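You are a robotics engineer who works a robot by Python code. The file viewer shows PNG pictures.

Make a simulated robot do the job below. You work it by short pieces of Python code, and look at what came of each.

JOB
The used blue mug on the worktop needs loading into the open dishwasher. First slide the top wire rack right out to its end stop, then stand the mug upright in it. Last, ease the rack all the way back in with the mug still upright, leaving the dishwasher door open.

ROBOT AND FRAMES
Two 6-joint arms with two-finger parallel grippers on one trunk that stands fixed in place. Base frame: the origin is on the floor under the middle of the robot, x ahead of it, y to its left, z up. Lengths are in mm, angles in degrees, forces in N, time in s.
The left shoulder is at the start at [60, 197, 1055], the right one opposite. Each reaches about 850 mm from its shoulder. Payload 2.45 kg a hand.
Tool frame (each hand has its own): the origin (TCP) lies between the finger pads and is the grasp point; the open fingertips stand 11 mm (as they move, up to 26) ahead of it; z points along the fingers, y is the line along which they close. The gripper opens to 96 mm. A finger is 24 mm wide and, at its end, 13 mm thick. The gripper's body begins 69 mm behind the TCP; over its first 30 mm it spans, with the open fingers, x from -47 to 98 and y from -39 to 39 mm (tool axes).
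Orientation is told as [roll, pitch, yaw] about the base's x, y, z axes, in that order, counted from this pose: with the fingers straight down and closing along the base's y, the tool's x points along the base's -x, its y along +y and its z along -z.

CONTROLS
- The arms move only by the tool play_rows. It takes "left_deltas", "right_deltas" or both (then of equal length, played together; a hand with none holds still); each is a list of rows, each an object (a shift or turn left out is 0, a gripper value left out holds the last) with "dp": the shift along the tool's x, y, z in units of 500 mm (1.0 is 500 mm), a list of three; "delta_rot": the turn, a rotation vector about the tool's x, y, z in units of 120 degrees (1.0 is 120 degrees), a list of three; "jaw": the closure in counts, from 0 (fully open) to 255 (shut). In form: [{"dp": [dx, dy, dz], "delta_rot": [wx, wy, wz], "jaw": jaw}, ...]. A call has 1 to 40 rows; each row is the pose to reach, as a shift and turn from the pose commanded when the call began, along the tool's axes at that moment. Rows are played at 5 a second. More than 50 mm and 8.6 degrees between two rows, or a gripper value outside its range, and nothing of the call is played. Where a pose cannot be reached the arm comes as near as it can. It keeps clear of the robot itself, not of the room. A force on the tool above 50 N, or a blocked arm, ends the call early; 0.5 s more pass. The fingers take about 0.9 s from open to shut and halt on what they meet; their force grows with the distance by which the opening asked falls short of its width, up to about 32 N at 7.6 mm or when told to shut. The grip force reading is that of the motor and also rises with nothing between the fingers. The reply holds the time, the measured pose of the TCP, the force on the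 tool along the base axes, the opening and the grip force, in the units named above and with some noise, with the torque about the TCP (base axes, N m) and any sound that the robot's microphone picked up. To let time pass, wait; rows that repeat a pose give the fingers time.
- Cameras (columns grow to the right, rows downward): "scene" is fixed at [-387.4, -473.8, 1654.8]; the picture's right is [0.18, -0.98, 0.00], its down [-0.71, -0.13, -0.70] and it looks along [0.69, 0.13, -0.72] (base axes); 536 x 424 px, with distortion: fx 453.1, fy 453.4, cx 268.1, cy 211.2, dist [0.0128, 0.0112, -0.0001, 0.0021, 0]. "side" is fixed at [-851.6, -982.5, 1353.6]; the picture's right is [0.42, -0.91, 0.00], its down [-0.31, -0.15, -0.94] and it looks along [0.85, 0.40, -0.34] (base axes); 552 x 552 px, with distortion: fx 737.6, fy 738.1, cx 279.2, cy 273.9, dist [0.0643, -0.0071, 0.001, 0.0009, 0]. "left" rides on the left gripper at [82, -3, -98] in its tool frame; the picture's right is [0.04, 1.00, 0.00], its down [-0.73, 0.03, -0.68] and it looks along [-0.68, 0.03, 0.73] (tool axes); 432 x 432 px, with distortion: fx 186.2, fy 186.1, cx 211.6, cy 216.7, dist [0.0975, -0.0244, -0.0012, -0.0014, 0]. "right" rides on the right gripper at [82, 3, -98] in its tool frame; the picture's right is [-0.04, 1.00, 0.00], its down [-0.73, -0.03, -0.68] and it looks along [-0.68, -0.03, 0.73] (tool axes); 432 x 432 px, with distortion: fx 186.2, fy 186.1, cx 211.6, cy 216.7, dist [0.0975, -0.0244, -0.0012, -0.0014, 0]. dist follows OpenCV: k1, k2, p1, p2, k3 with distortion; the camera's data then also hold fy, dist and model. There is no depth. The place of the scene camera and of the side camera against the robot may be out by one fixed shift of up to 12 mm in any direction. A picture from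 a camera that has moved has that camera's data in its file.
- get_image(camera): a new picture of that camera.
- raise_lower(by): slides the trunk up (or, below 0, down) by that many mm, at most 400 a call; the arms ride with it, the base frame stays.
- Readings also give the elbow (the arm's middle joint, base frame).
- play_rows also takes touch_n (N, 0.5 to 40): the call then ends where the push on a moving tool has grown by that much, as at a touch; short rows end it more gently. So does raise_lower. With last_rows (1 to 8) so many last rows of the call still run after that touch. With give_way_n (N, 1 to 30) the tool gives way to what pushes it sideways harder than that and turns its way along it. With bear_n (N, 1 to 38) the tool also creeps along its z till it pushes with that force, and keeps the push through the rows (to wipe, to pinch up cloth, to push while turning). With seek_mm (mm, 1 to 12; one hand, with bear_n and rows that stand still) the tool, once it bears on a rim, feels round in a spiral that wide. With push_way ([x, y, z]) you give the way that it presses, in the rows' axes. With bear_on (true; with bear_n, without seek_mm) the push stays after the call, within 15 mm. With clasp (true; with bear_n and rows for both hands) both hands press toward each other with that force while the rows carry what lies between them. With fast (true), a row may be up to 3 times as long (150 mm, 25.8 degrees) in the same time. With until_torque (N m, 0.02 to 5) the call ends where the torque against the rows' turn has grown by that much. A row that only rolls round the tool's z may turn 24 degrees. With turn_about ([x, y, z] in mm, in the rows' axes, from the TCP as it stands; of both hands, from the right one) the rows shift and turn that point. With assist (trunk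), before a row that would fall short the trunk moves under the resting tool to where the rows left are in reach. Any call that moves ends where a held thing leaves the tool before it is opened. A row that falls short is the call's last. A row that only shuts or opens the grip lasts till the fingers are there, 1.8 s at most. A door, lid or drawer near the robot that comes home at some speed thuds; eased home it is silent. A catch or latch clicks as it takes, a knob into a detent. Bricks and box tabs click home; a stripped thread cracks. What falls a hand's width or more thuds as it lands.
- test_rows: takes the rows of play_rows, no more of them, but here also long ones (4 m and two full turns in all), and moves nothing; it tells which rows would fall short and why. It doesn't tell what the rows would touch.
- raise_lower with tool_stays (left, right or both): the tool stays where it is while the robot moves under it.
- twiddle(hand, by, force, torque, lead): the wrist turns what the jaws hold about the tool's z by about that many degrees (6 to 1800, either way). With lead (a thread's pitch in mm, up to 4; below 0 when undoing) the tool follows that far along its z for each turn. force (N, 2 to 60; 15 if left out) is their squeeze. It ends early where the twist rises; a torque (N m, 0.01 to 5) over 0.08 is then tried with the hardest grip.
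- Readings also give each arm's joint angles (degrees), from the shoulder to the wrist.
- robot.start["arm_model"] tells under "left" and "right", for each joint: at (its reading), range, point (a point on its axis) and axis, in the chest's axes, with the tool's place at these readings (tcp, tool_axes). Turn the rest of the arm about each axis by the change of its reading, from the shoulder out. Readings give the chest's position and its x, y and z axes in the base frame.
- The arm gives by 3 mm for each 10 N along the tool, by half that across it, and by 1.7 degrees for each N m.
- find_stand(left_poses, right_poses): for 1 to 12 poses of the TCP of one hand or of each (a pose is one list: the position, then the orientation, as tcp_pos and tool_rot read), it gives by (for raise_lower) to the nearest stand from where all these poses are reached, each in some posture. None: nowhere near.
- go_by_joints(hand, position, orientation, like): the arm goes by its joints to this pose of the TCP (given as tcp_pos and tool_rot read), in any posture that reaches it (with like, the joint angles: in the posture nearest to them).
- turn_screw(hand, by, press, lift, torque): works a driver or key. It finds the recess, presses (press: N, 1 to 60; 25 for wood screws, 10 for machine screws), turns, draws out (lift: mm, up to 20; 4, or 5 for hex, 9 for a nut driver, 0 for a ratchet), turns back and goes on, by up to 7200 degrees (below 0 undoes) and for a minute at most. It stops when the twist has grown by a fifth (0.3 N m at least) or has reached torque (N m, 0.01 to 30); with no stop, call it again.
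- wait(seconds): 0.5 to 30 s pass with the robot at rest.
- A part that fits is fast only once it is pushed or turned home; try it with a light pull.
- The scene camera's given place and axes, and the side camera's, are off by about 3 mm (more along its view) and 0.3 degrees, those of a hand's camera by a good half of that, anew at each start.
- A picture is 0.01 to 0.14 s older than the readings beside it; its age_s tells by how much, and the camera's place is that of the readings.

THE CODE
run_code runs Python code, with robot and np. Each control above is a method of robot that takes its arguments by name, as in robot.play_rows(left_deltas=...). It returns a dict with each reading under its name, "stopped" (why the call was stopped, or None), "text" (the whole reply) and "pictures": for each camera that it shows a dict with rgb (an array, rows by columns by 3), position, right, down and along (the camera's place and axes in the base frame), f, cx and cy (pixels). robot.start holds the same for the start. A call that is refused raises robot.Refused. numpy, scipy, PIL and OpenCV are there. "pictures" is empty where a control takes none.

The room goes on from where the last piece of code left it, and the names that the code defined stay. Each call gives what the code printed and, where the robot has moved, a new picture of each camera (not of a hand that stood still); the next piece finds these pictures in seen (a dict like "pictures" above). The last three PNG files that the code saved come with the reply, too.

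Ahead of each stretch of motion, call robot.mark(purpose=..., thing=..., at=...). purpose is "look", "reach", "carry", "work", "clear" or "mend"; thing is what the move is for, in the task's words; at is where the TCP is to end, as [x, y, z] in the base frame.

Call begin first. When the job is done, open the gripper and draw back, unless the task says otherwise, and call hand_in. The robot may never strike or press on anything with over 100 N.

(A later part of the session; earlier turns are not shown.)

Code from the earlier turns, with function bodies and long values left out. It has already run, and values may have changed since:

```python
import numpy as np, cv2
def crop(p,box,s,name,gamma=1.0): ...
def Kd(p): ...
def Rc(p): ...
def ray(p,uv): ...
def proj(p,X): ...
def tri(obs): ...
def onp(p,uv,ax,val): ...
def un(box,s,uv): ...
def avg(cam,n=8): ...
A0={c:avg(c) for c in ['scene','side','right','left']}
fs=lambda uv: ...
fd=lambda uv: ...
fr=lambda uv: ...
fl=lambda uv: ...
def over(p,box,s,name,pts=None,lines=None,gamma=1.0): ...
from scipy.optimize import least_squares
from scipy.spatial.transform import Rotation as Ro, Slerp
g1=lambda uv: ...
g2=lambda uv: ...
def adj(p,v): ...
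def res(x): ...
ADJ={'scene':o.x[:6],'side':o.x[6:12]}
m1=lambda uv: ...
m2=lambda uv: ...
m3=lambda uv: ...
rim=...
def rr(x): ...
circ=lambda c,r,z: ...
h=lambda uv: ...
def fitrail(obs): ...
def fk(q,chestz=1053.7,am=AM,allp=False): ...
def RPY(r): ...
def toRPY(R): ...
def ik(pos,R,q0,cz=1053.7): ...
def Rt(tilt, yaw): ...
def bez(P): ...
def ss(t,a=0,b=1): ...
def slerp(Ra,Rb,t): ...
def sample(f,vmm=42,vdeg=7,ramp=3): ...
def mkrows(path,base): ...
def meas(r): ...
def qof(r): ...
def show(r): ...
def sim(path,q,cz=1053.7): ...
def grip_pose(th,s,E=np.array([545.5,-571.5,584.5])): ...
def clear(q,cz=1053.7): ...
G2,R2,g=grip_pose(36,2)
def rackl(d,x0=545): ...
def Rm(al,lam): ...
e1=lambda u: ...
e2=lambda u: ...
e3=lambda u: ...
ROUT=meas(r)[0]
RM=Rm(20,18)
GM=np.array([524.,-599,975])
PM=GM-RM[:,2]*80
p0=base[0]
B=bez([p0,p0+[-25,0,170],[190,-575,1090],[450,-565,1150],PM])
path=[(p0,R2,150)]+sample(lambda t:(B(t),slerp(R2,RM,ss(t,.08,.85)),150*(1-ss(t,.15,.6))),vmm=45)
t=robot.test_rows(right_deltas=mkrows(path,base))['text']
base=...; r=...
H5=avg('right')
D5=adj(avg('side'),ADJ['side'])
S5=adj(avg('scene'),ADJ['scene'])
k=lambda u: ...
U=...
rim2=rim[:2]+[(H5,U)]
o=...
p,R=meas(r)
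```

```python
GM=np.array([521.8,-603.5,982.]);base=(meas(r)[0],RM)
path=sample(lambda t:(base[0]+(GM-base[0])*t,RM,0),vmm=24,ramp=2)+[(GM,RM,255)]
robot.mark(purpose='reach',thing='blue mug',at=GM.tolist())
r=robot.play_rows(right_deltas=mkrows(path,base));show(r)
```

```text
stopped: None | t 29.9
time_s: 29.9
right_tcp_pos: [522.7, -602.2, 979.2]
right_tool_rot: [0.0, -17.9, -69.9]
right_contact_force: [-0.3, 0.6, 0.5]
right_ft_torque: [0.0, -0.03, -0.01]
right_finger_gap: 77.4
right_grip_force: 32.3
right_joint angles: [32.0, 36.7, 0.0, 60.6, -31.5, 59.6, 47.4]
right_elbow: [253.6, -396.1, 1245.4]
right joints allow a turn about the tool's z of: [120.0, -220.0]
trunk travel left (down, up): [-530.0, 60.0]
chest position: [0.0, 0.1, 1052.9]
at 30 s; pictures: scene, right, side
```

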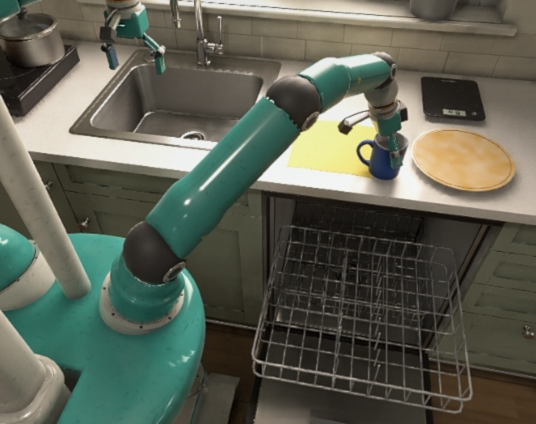

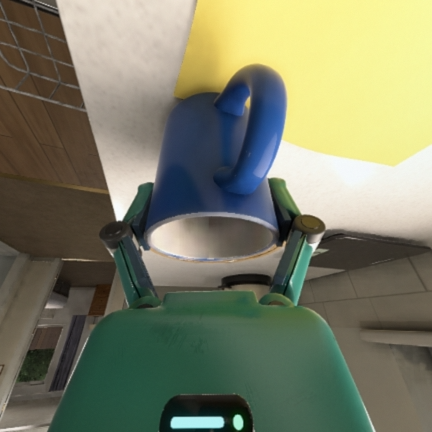

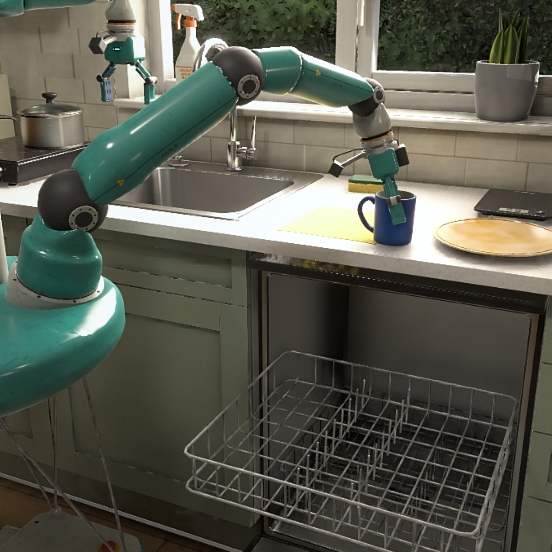

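```python
H6=seen['right']
p0=meas(r)[0];base=(p0,RM)
PL=np.array([309.,-751,581]);PA=PL+[0,0,22]
B=bez([p0,p0+[0,0,110],[400,-590,1090],[270,-680,1100],[309,-751,880],[309,-751,760],PA])
path=sample(lambda t:(B(t),RM),vmm=36,ramp=3)
sim(path,qof(r))
dense=np.array([B(t) for t in np.linspace(.1,1,200)])
cl=np.hypot(np.maximum(428-(dense[:,0]+40),0),np.maximum(dense[:,2]-71-909,0)).min();print('clear',cl)
t=robot.test_rows(right_deltas=mkrows(path+[(PL-[0,0,12],RM)],base))['text'];print(t)
if 'every row is in reach' in t and cl>30:
    robot.mark(purpose='carry',thing='blue mug',at=PL.tolist())
    r=robot.play_rows(right_deltas=mkrows(path,base));show(r)
```

```text
[ 522. -602.  989.] [ 32.  37.  59. -31.  61.  47.] 0.0 el [ 254. -394. 1246.] wr [ 499. -538. 1200.]
[ 518. -602. 1009.] [ 31.  35.  58. -31.  63.  46.] 0.0 el [ 250. -391. 1254.] wr [ 495. -538. 1220.]
[ 503. -603. 1035.] [ 31.  32.  60. -30.  65.  45.] 0.0 el [ 236. -388. 1269.] wr [ 480. -538. 1246.]
[ 475. -607. 1055.] [ 33.  26.  64. -29.  65.  43.] 0.0 el [ 212. -386. 1289.] wr [ 451. -542. 1266.]
[ 442. -615. 1063.] [ 36.  22.  70. -28.  63.  40.] 0.0 el [ 186. -384. 1304.] wr [ 418. -551. 1274.]
[ 409. -628. 1060.] [ 40.  18.  75. -27.  60.  37.] 0.0 el [ 166. -384. 1314.] wr [ 386. -564. 1271.]
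[ 381. -644. 1047.] [ 44.  16.  79. -25.  56.  33.] 0.0 el [ 152. -387. 1317.] wr [ 357. -579. 1258.]
[ 357. -660. 1027.] [ 49.  16.  81. -24.  52.  30.] 0.0 el [ 145. -394. 1314.] wr [ 334. -596. 1237.]
[ 340. -676. 1001.] [ 53.  18.  83. -22.  47.  27.] 0.0 el [ 143. -404. 1307.] wr [ 317. -612. 1211.]
[ 327. -691.  971.] [ 56.  20.  84. -21.  43.  24.] 0.0 el [ 144. -417. 1295.] wr [ 304. -627. 1182.]
[ 319. -704.  940.] [ 59.  24.  83. -21.  39.  23.] 0.0 el [ 148. -431. 1281.] wr [ 295. -640. 1150.]
[ 313. -715.  907.] [ 61.  28.  83. -20.  36.  21.] 0.0 el [ 152. -445. 1263.] wr [ 290. -651. 1117.]
[ 310. -725.  873.] [ 62.  32.  81. -21.  32.  21.] 0.0 el [ 157. -459. 1242.] wr [ 287. -661. 1084.]
[ 308. -733.  839.] [ 63.  36.  80. -21.  30.  21.] 0.0 el [ 162. -472. 1219.] wr [ 285. -669. 1049.]
[ 308. -739.  804.] [ 64.  41.  77. -21.  27.  21.] 0.0 el [ 167. -483. 1194.] wr [ 284. -675. 1015.]
[ 308. -744.  769.] [ 65.  46.  74. -22.  25.  21.] 0.0 el [ 172. -493. 1168.] wr [ 284. -680.  980.]
[ 308. -747.  734.] [ 66.  51.  71. -23.  23.  21.] 0.0 el [ 177. -501. 1139.] wr [ 285. -683.  945.]
[ 308. -750.  699.] [ 66.  56.  67. -23.  22.  21.] 0.0 el [ 181. -506. 1108.] wr [ 285. -685.  909.]
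[ 309. -751.  663.] [ 67.  62.  62. -23.  21.  21.] 0.0 el [ 184. -509. 1076.] wr [ 285. -686.  874.]
[ 309. -751.  633.] [ 67.  67.  57. -22.  21.  20.] 0.0 el [ 185. -509. 1046.] wr [ 286. -687.  844.]
[ 309. -751.  613.] [ 67.  71.  53. -22.  21.  19.] 0.0 el [ 186. -507. 1025.] wr [ 286. -687.  824.]
[ 309. -751.  603.] [ 67.  72.  51. -21.  21.  19.] 0.0 el [ 187. -506. 1014.] wr [ 286. -687.  814.]
clear 50.705245000000104
every row is in reach
stopped: None | t 34.8
time_s: 34.8
right_tcp_pos: [310.2, -751.7, 602.4]
right_tool_rot: [-0.1, -17.9, -69.9]
right_contact_force: [0.1, -0.2, -2.6]
right_ft_torque: [-0.03, 0.04, -0.02]
right_finger_gap: 77.4
right_grip_force: 32.1
right_joint angles: [67.4, 72.0, 0.0, 51.3, -21.4, 21.3, 18.9]
right_elbow: [188.6, -505.2, 1014.2]
right joints allow a turn about the tool's z of: [150.0, -190.0]
trunk travel left (down, up): [-530.0, 60.0]
chest position: [0.0, -0.2, 1052.9]
at 35 s; pictures: scene, right, side
```

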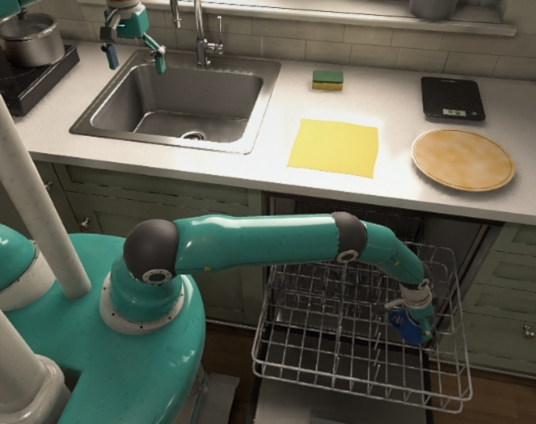

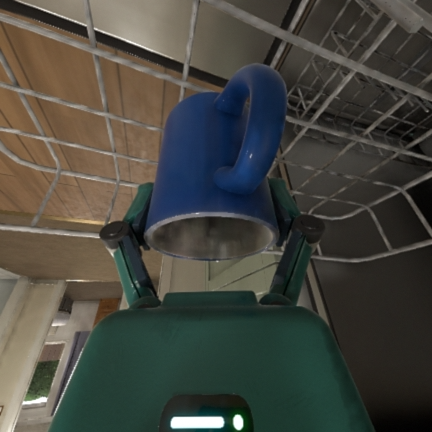

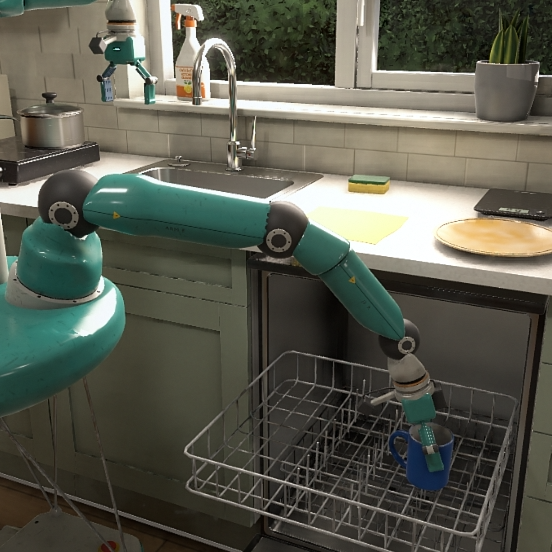

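```python
H7=avg('right')
L=[np.linspace([x,-670,508],[x,-860,508],20) for x in(160,219,279,339,399,459)]+[np.linspace([130,y,509],[500,y,509],20) for y in(-684,-729,-773,-818)]
over(H7,(0,0,432,280),3,'a.png',lines=L+[circ([309.5,-753],35,531.5)],gamma=.7)
```

```text
at 35 s; pictures: a.png
```

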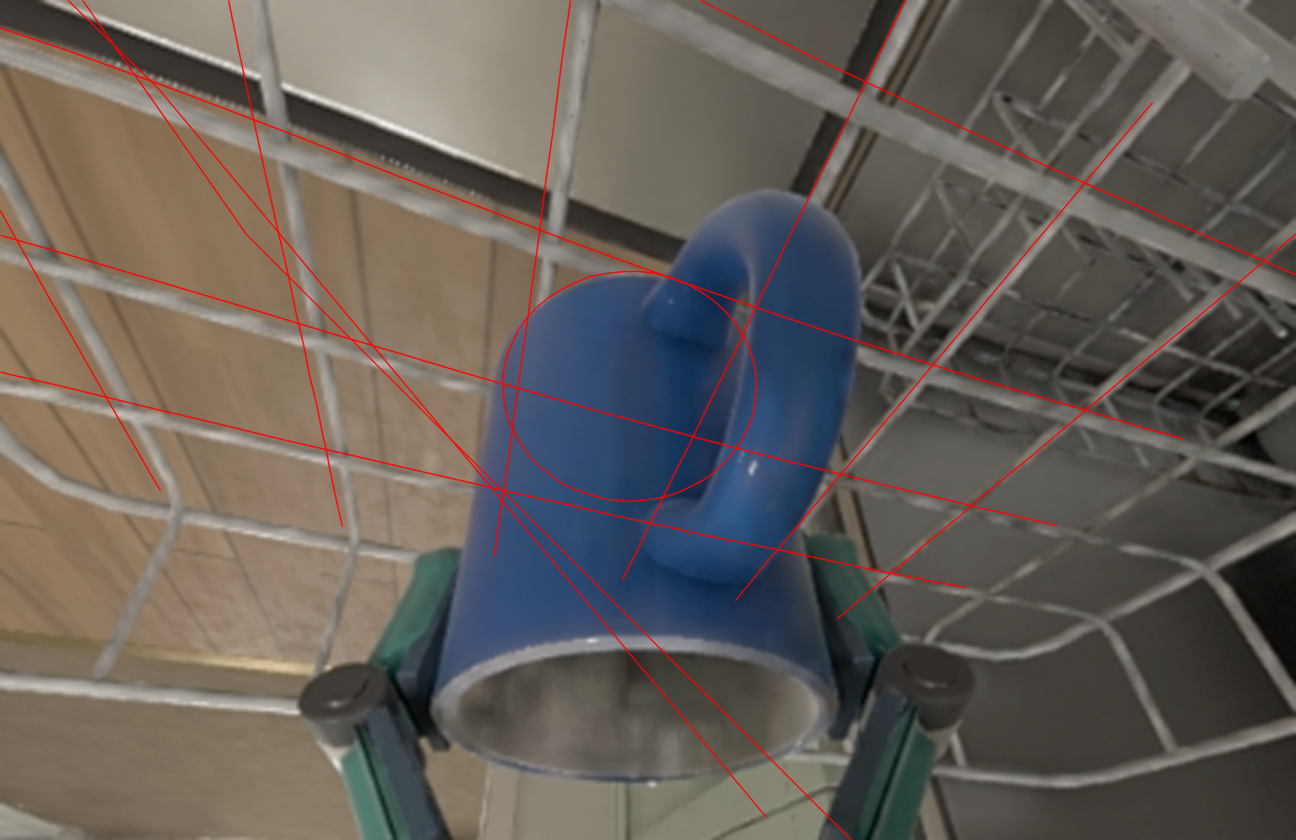

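```python
p0=meas(r)[0];base=(p0,RM)
path=[(p0-[0,0,d],RM) for d in np.arange(3,34,3)]
robot.mark(purpose='carry',thing='blue mug',at=[310,-752,585])
r=robot.play_rows(right_deltas=mkrows(path,base),touch_n=3.5);show(r)
```

```text
stopped: stopped in row 10 (right hand): the force on the tool changed by as much as was asked; the commanded pose now lies on the row's line, as far along as the tool got | t 37.2
time_s: 37.2
right_tcp_pos: [307.8, -752.8, 582.1]
right_tool_rot: [-0.1, -18.1, -70.0]
right_contact_force: [-0.7, 0.4, -2.4]
right_ft_torque: [-0.03, -0.02, -0.02]
right_finger_gap: 77.4
right_grip_force: 31.7
right_joint angles: [67.8, 76.5, 0.0, 45.2, -19.7, 22.6, 16.8]
right_elbow: [186.8, -501.4, 990.0]
right joints allow a turn about the tool's z of: [150.0, -190.0]
trunk travel left (down, up): [-530.0, 60.0]
chest position: [-0.1, -0.1, 1052.9]
stopped in row 10 (right hand): the force on the tool changed by as much as was asked; the commanded pose now lies on the row's line, as far along as the tool got
at 37 s; pictures: scene, right, side
```

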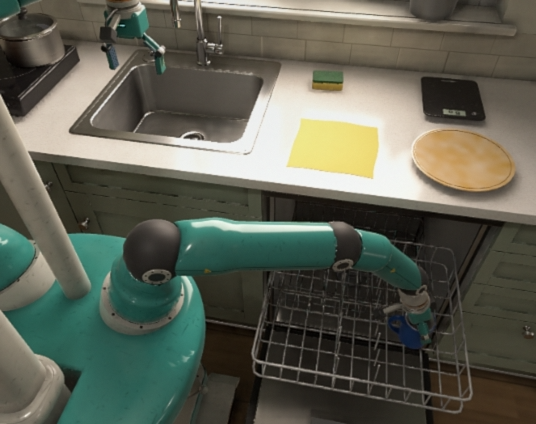

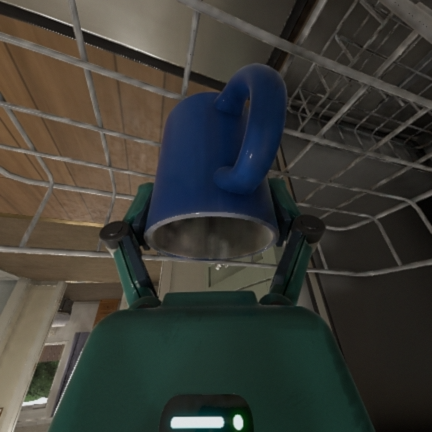

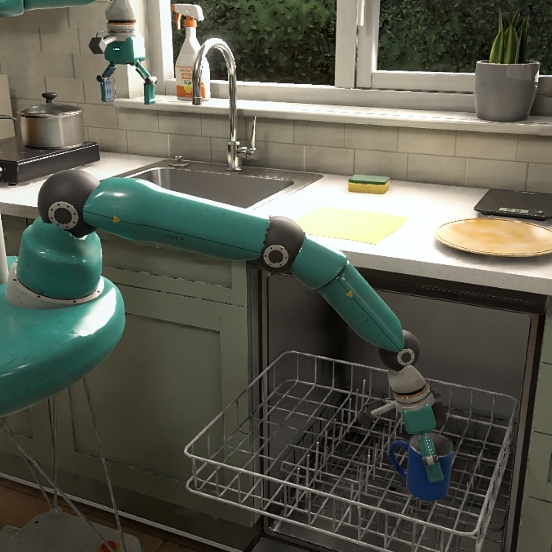

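```python
p0=meas(r)[0];base=(p0,RM);p1=p0-[0,0,1.3]
robot.mark(purpose='clear',thing='blue mug',at=p1.tolist())
r=robot.play_rows(right_deltas=mkrows([(p1,RM),(p1,RM,0)],base));show(r)
p0=meas(r)[0]
RP=Rt(60,-90);PP=np.array([78.,-596,580.5])
B=bez([p0,p0+[-4,12,130],[190,-700,730],[10,-596,720],[40,-596,585],PP])
f=lambda t:(B(t),slerp(RM,RP,ss(t,.1,.85)),255*ss(t,.28,.7))
path=sample(f,vmm=35,vdeg=6.5,ramp=2)
sim(path,qof(r))
mc=np.array([307.2,-754]);dm=[];dr=[]
for t in np.linspace(0,1,200):
    p,R,j=f(t);g=48*(1-j/255);zt=11+15*np.sqrt(j/255)
    Q=np.array([p+R@[x,s*(g+y),z] for x in(-12,0,12) for s in(-1,1) for y in(0,13) for z in(zt,zt-20,zt-40)])
    dm.append(np.hypot(np.maximum(np.linalg.norm(Q[:,:2]-mc,axis=1)-39.4,0),np.maximum(Q[:,2]-607,0)).min())
    dr.append(np.hypot(np.maximum(abs(Q[:,0]-125)-4,0),np.maximum(Q[:,2]-586,0)).min())
print('mug',np.round(dm[::8],0),'rail',np.round(dr[::8],0),min(dr))
print(robot.test_rows(right_deltas=mkrows(path+[(PP+[d,0,0],RP) for d in range(50,451,50)],(p0,RM)))['text'])
```

```text
stopped: None | t 38.1
time_s: 38.1
right_tcp_pos: [309.3, -752.3, 581.0]
right_tool_rot: [-0.1, -18.1, -70.0]
right_contact_force: [0.0, -0.2, -1.1]
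right_ft_torque: [0.0, 0.0, -0.03]
right_finger_gap: 96.2
right_grip_force: 0.0
right_joint angles: [67.7, 76.6, 0.0, 45.4, -20.1, 22.4, 17.3]
right_elbow: [188.2, -501.6, 989.2]
right joints allow a turn about the tool's z of: [150.0, -190.0]
trunk travel left (down, up): [-530.0, 60.0]
chest position: [-0.2, 0.1, 1052.9]
[ 308. -751.  594.] [ 68.  74.  49. -21.  22.  18.] 0.0 el [ 186. -504. 1004.] wr [ 285. -686.  805.]
[ 303. -747.  620.] [ 68.  68.  57. -23.  19.  21.] 0.0 el [ 183. -509. 1039.] wr [ 280. -682.  831.]
[ 288. -739.  650.] [ 68.  61.  68. -25.  16.  22.] 0.0 el [ 174. -512. 1080.] wr [ 264. -675.  860.]
[ 266. -728.  672.] [ 71.  55.  77. -14.  12.  11.] 0.0 el [ 156. -514. 1113.] wr [ 233. -668.  883.]
[ 239. -714.  687.] [ 75.  50.  84.  23.  10. -26.] 0.0 el [ 132. -515. 1137.] wr [ 191. -661.  897.]
[ 210. -700.  695.] [ 80.  48.  90.  56.  15. -61.] 0.0 el [ 106. -516. 1151.] wr [ 143. -655.  902.]
[ 183. -686.  698.] [ 86.  47.  93.  68.  22. -75.] 0.0 el [  81. -517. 1154.] wr [  97. -649.  899.]
[ 158. -672.  698.] [ 91.  48.  94.  71.  30. -80.] 0.0 el [  56. -519. 1150.] wr [  53. -644.  891.]
[ 135. -659.  694.] [ 96.  50.  93.  72.  38. -82.] 0.0 el [  32. -521. 1139.] wr [  12. -638.  877.]
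[ 113. -647.  687.] [100.  53.  91.  70.  46. -82.] 0.0 el [   8. -522. 1121.] wr [ -27. -632.  858.]
[  93. -635.  676.] [104.  57.  88.  69.  54. -82.] 0.0 el [ -14. -522. 1098.] wr [ -62. -625.  834.]
[  76. -623.  662.] [108.  63.  82.  67.  61. -80.] 0.0 el [ -36. -519. 1068.] wr [ -94. -617.  804.]
[  61. -611.  642.] [111.  70.  75.  65.  68. -78.] 0.0 el [ -54. -512. 1028.] wr [-122. -609.  766.]
[  56. -600.  611.] [112.  78.  66.  65.  73. -76.] 0.0 el [ -63. -501.  982.] wr [-136. -600.  722.]
[  66. -596.  587.] [110.  82.  62.  66.  73. -76.] 0.0 el [ -57. -497.  958.] wr [-125. -596.  698.]
[  78. -596.  580.] [109.  83.  62.  67.  72. -76.] 0.0 el [ -50. -498.  954.] wr [-114. -596.  691.]
mug [  6.   7.  10.  24.  40.  55.  69.  83.  94. 105. 118. 132. 146. 161. 175. 189. 200. 209. 216. 221. 224. 224. 223. 219. 214.] rail [118. 118. 115. 112. 108. 104.  98.  92.  85.  79.  75.  71.  68.  66.  64.  62.  60.  57.  55.  51.  47.  40.  33.  27.  20.] 13.98333950160459
every row is in reach
at 38 s; pictures: scene, right, side
```

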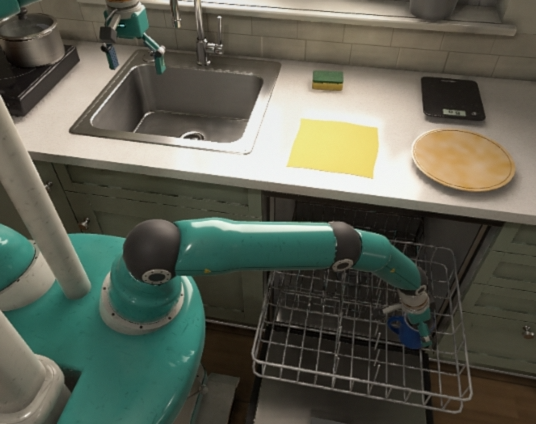

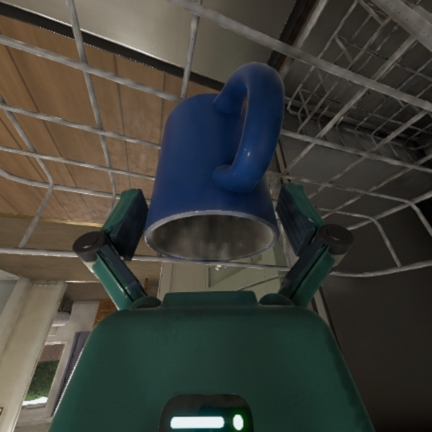

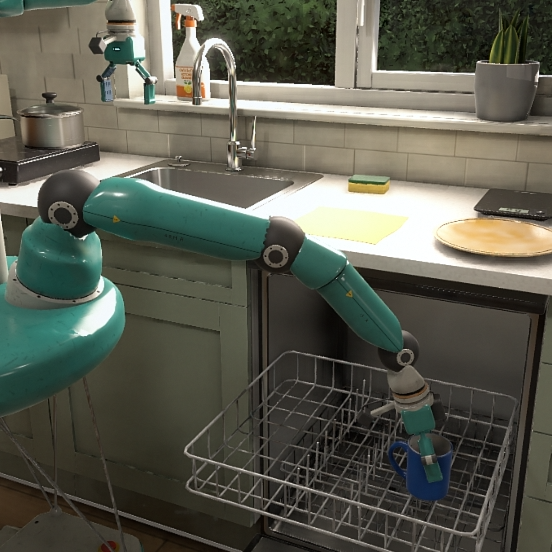

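```python
B=bez([p0,p0+[-1,3,140],[200,-770,730],[10,-620,720],[40,-596,585],PP])
f=lambda t:(B(t),Ro.from_euler('y',-60*ss(t,.08,.88),degrees=True).as_matrix()@Rm(20*(1-ss(t,.1,.8)),18*(1-ss(t,.05,.55))),255*ss(t,.28,.7))
path=sample(f,vmm=33,vdeg=6,ramp=2)
q=qof(r);Qs=[q];err=0
for w in path:
    q,e=ik(w[0],w[1],q);Qs.append(q);err=max(err,e)
Qs=np.array(Qs);print(Qs.round(0),err)
mc=np.array([308.5,-753.5]);dm=[];dr=[]
for t in np.linspace(0,1,200):
    p,R,j=f(t);g=48*(1-j/255);zt=11+15*np.sqrt(j/255)
    Q=np.array([p+R@[x,s*(g+y),z] for x in(-12,0,12) for s in(-1,1) for y in(0,13) for z in(zt,zt-20,zt-40)])
    dm.append(np.hypot(np.maximum(np.linalg.norm(Q[:,:2]-mc,axis=1)-39.4,0),np.maximum(Q[:,2]-607,0)).min())
    dr.append(np.hypot(np.maximum(abs(Q[:,0]-125)-4,0),np.maximum(Q[:,2]-586,0)).min())
t=robot.test_rows(right_deltas=mkrows(path,(p0,RM)))['text'];print(min(dm),min(dr),t)
if 'every row is in reach' in t and min(dm)>6 and min(dr)>10 and abs(np.diff(Qs,axis=0)).max()<22 and err<1:
    robot.mark(purpose='reach',thing='top wire rack',at=PP.tolist())
    r=robot.play_rows(right_deltas=mkrows(path,(p0,RM)));show(r)
```

```text
[[ 68.  77.  45. -20.  22.  17.]
 [ 68.  75.  48. -20.  22.  18.]
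 [ 68.  69.  54. -21.  21.  19.]
 [ 68.  64.  61. -19.  21.  16.]
 [ 71.  58.  67. -10.  21.   7.]
 [ 74.  54.  71.   6.  22.  -8.]
 [ 79.  52.  75.  22.  24. -24.]
 [ 83.  51.  78.  35.  29. -37.]
 [ 88.  51.  79.  44.  34. -46.]
 [ 92.  52.  80.  50.  40. -54.]
 [ 96.  54.  80.  55.  45. -60.]
 [100.  56.  80.  59.  51. -65.]
 [104.  60.  79.  62.  57. -69.]
 [108.  65.  75.  64.  63. -72.]
 [110.  72.  70.  64.  69. -73.]
 [111.  79.  64.  65.  73. -75.]
 [110.  82.  62.  66.  73. -76.]
 [109.  83.  62.  67.  72. -76.]] 7.391309866763267e-13
6.158250695947618 13.98333950160459 every row is in reach
stopped: None | t 41.9
time_s: 41.9
right_tcp_pos: [74.7, -593.0, 578.7]
right_tool_rot: [60.1, -0.2, -89.7]
right_contact_force: [0.0, 1.2, -0.6]
right_ft_torque: [-0.01, 0.01, -0.04]
right_finger_gap: 0.1
right_grip_force: 25.9
right_joint angles: [109.5, 82.6, 0.0, 62.5, 66.7, 71.9, -76.4]
right_elbow: [-51.8, -496.5, 953.1]
right joints allow a turn about the tool's z of: [240.0, -90.0]
trunk travel left (down, up): [-530.0, 60.0]
chest position: [-0.3, -0.2, 1053.3]
at 42 s; pictures: scene, right, side
```

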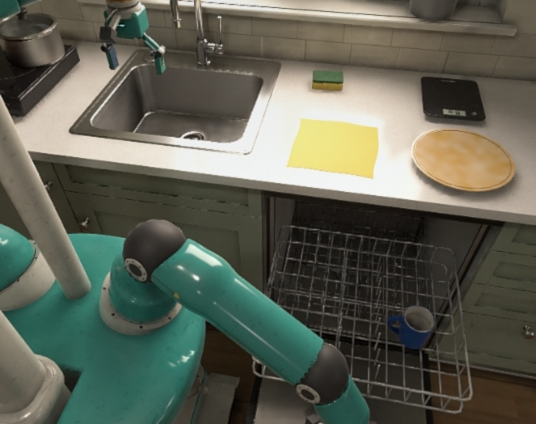

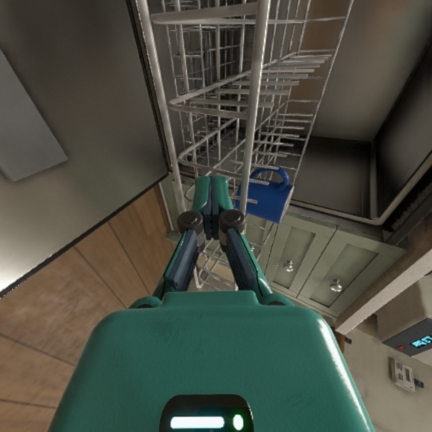

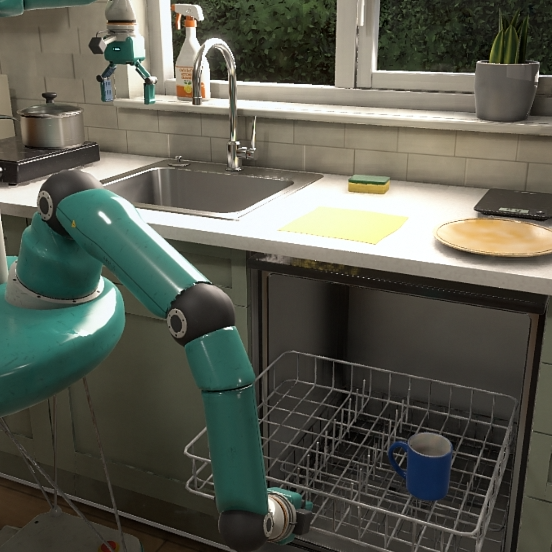

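```python
p0=meas(r)[0]
st=np.array([4,6,6,6,7,9,11,13]+[15]*20+[13,11,9,7,5,4],float);D=np.cumsum(st);D*=(486-p0[0])/D[-1]
path=[(p0+[d,0,0],RP) for d in D]
robot.mark(purpose='work',thing='top wire rack',at=[512,float(p0[1]),float(p0[2])])
r=robot.play_rows(right_deltas=mkrows(path,(p0,RP)));show(r)
```

```text
stopped: None | t 49.1
time_s: 49.1
right_tcp_pos: [487.8, -595.5, 579.6]
right_tool_rot: [59.9, -0.2, -89.8]
right_contact_force: [-0.2, -0.1, -0.7]
right_ft_torque: [-0.01, 0.01, 0.02]
right_finger_gap: 0.1
right_grip_force: 25.4
right_joint angles: [64.7, 86.2, 0.0, 52.5, 96.6, 45.6, -65.0]
right_elbow: [205.2, -480.3, 942.2]
right joints allow a turn about the tool's z of: [230.0, -100.0]
trunk travel left (down, up): [-530.0, 60.0]
chest position: [0.1, -0.2, 1053.3]
at 49 s; pictures: scene, right, side
```

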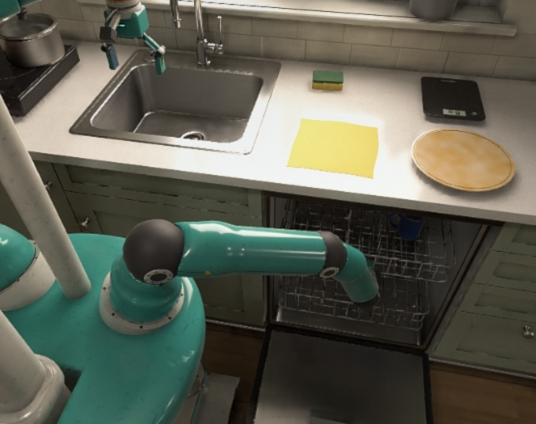

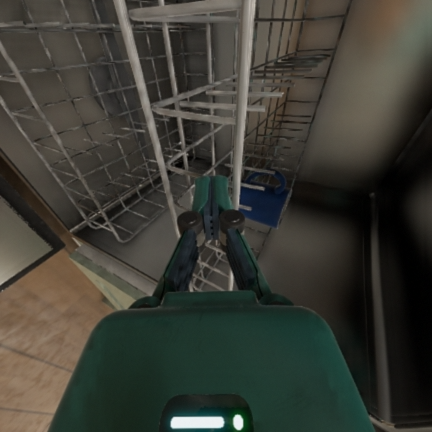

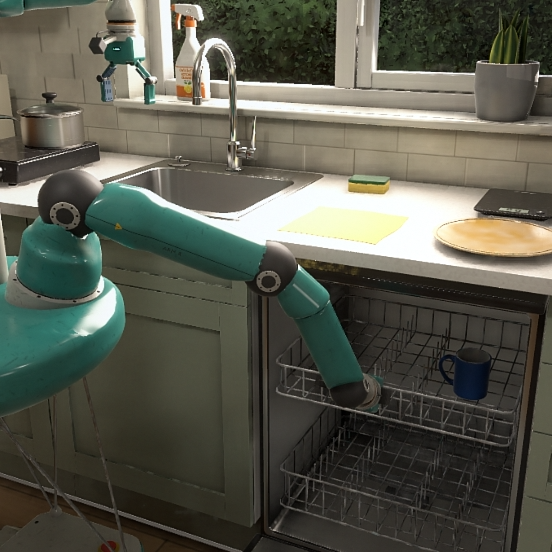

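```python
p0=meas(r)[0]
path=[(p0+[d,0,0],RP) for d in np.arange(4,49,4)]
robot.mark(purpose='work',thing='top wire rack',at=[512,float(p0[1]),float(p0[2])])
r=robot.play_rows(right_deltas=mkrows(path,(p0,RP)),touch_n=9);show(r)
D8=avg('side');S8=avg('scene')
def ana(a,b):
    g=lambda p:cv2.cvtColor(p['rgb'],cv2.COLOR_RGB2GRAY);return np.dstack([g(a),g(b),g(b)])
crop(ana(A0['side'],D8),(270,280,545,450),5,'a.png',.7);crop(ana(A0['scene'],S8),(255,180,495,350),5,'b.png',.6)
```

```text
stopped: stopped in row 9 (right hand): the force on the tool changed by as much as was asked; the commanded pose now lies on the row's line, as far along as the tool got | t 51.3
time_s: 51.3
right_tcp_pos: [511.0, -596.6, 579.7]
right_tool_rot: [60.0, -0.1, -89.9]
right_contact_force: [-1.7, 0.5, 0.9]
right_ft_torque: [0.01, 0.01, -0.03]
right_finger_gap: 0.1
right_grip_force: 25.9
right_joint angles: [62.5, 88.7, 0.0, 46.2, 94.5, 43.7, -59.8]
right_elbow: [212.5, -467.2, 925.7]
right joints allow a turn about the tool's z of: [230.0, -110.0]
trunk travel left (down, up): [-530.0, 60.0]
chest position: [-0.2, -0.2, 1053.3]
stopped in row 9 (right hand): the force on the tool changed by as much as was asked; the commanded pose now lies on the row's line, as far along as the tool got
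at 51 s; pictures: scene, right, side, a.png, b.png
```

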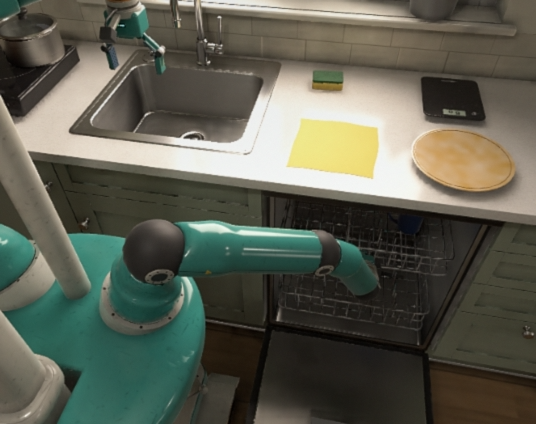

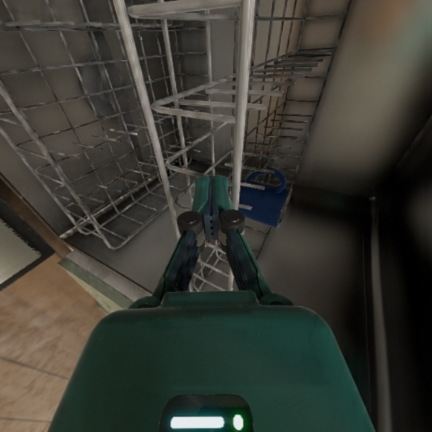

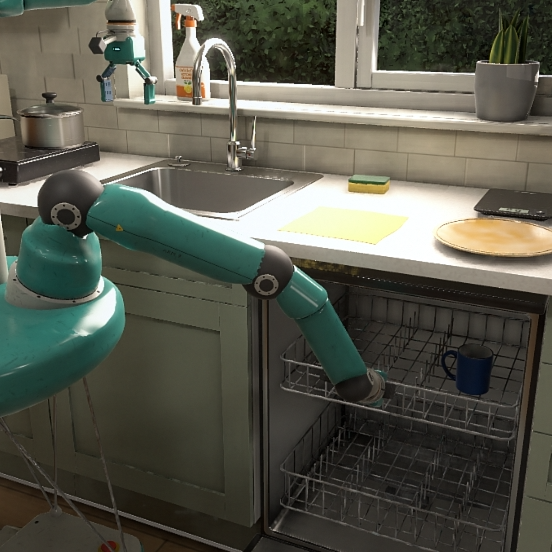

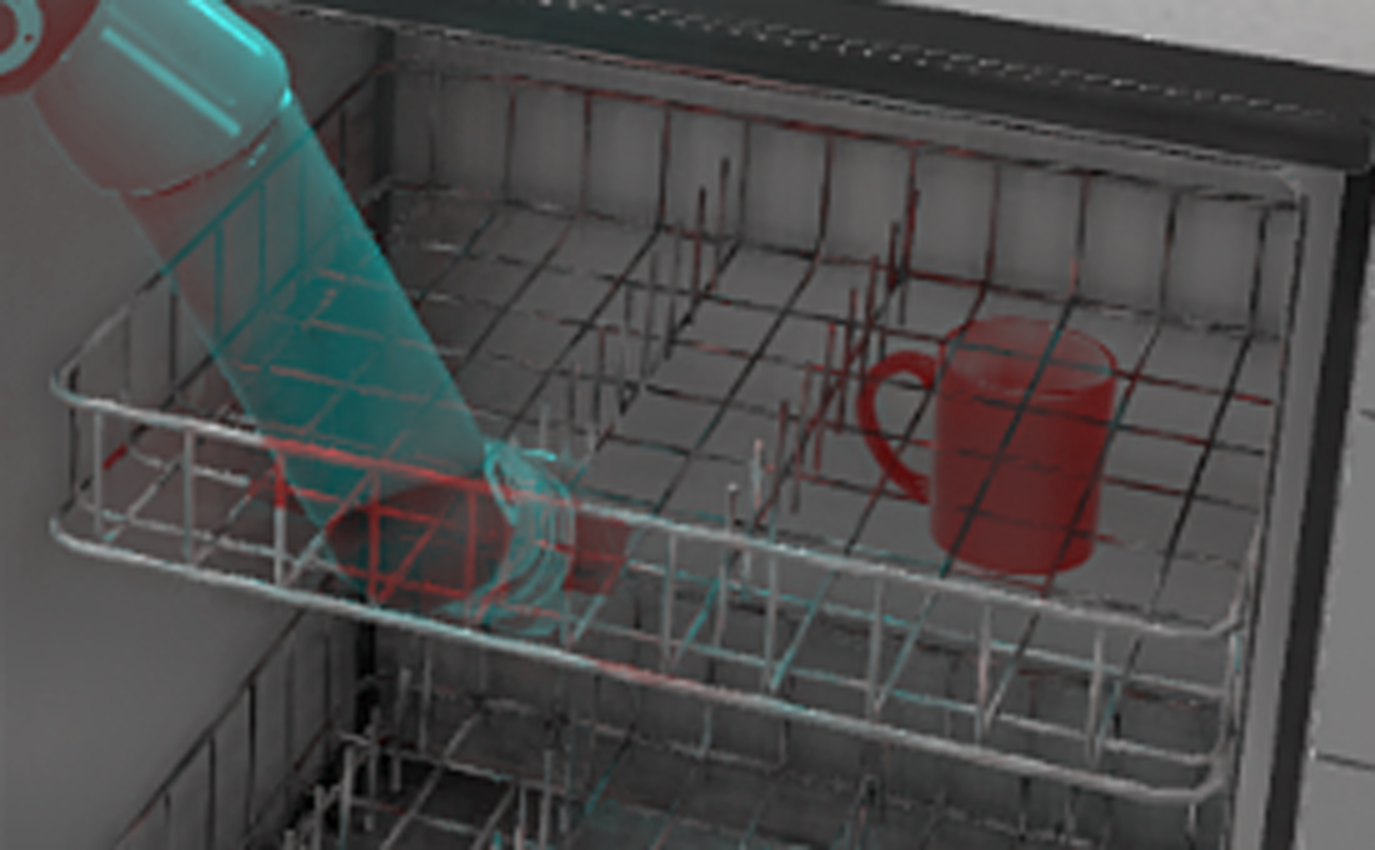

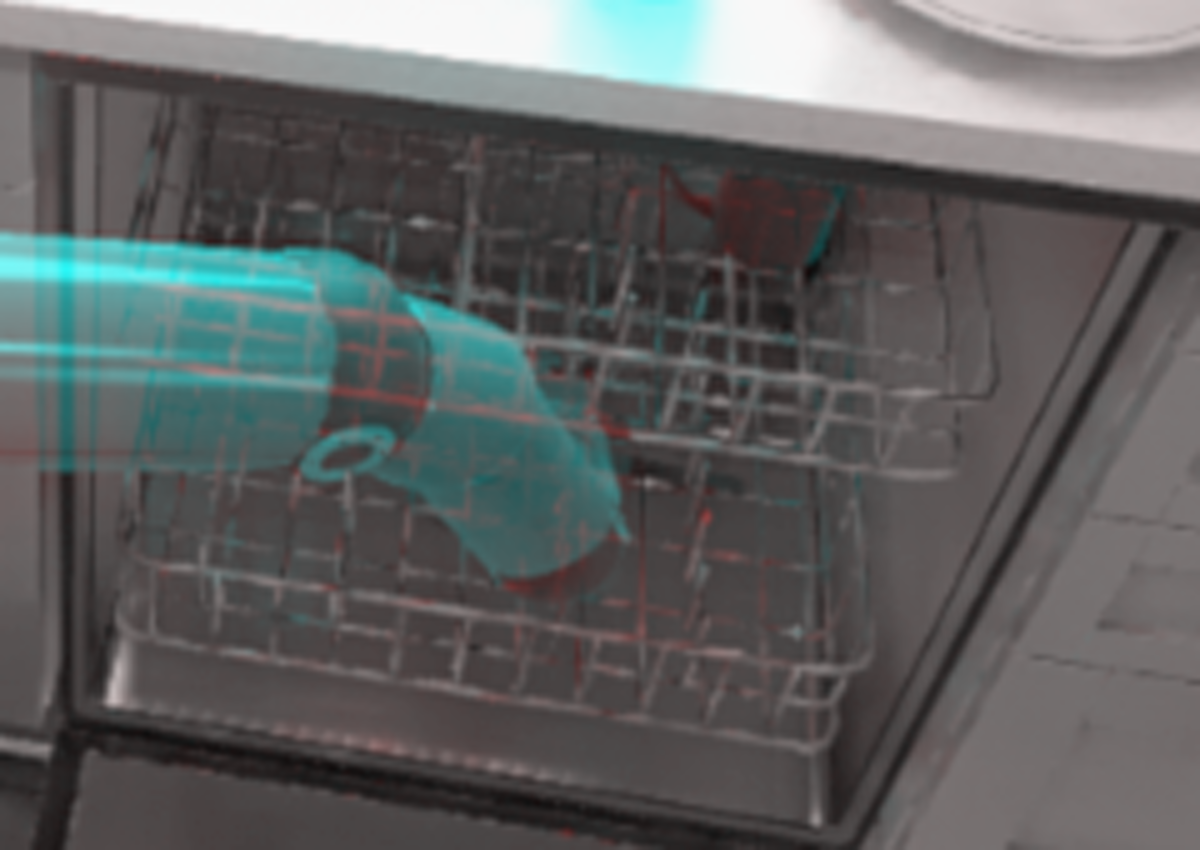

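```python
p0=meas(r)[0];PE=np.array([300.,-585,730])
B=bez([p0,p0+[-110,0,20],PE])
path=sample(lambda t:(B(t),RP,255*(1-ss(t,.15,.8))),vmm=38,ramp=2)
t=robot.test_rows(right_deltas=mkrows(path,(p0,RP)))['text'];print(t)
if 'every row is in reach' in t:
    robot.mark(purpose='clear',thing='top wire rack',at=PE.tolist())
    r=robot.play_rows(right_deltas=mkrows(path,(p0,RP)));show(r)
D9=avg('side');S9=avg('scene')
crop(ana(A0['side'],D9),(240,160,552,552),3,'a.png',.8);crop(D9,(270,280,545,450),4,'b.png',.7)
```

```text
every row is in reach
stopped: None | t 53.5
time_s: 53.5
right_tcp_pos: [301.1, -585.4, 730.1]
right_tool_rot: [60.0, -0.3, -90.3]
right_contact_force: [-0.1, 0.2, -0.2]
right_ft_torque: [0.03, 0.02, 0.02]
right_finger_gap: 96.1
right_grip_force: 0.1
right_joint angles: [83.6, 52.4, 0.0, 102.8, 93.3, 57.4, -84.7]
right_elbow: [93.5, -520.9, 1124.7]
right joints allow a turn about the tool's z of: [250.0, -80.0]
trunk travel left (down, up): [-530.0, 60.0]
chest position: [-0.1, -0.2, 1053.3]
at 54 s; pictures: scene, right, side, a.png, b.png
```

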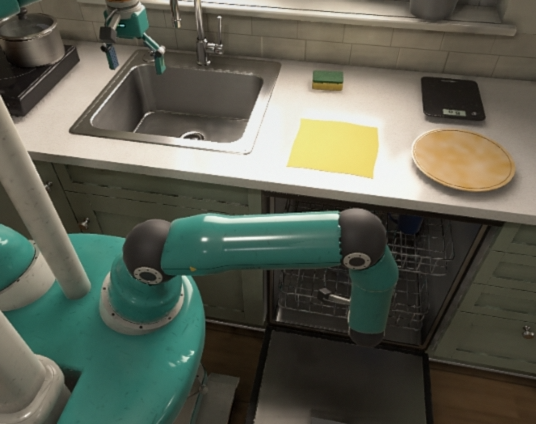

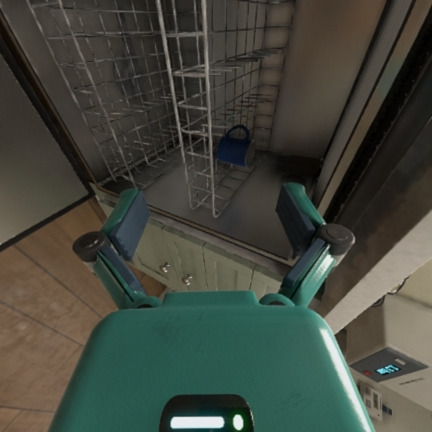

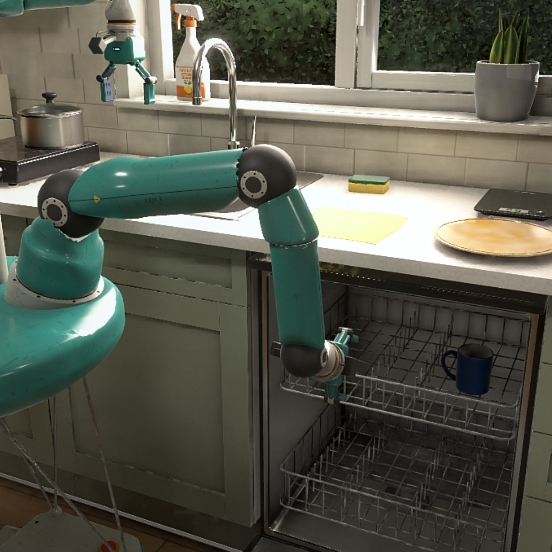

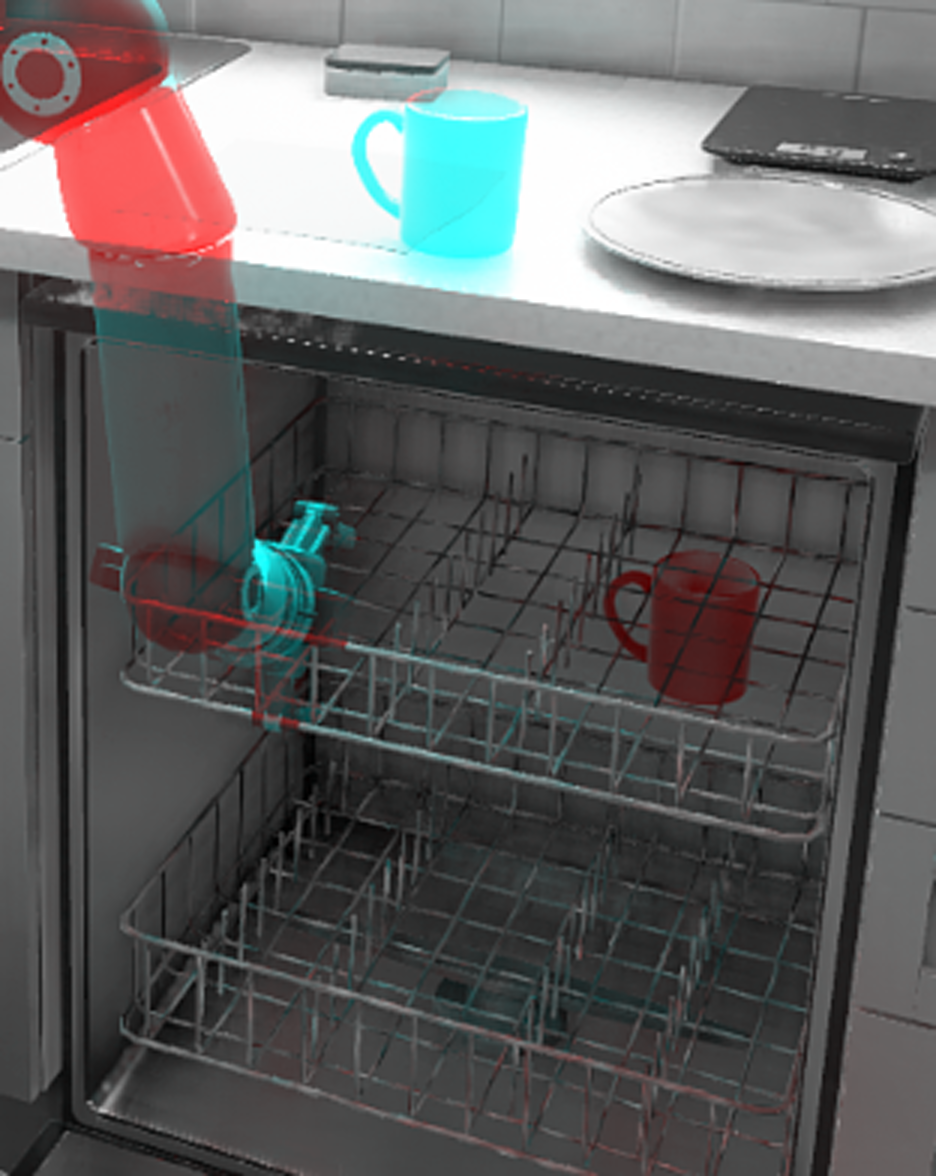

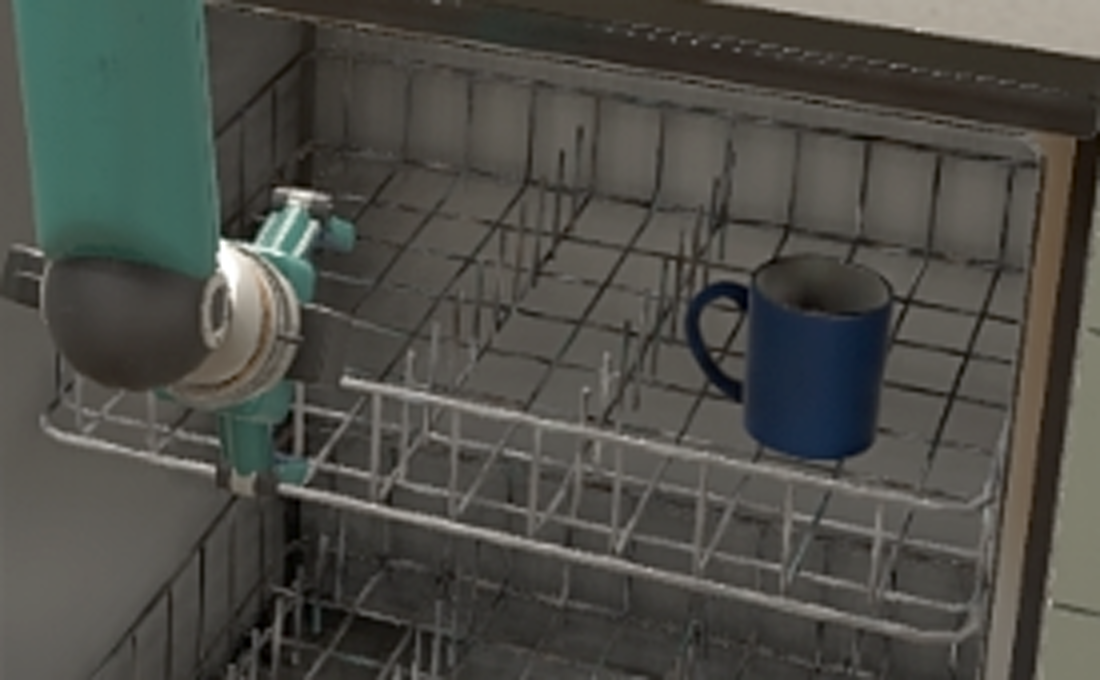

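Request:
hand_in()

```text
Handed in.
```

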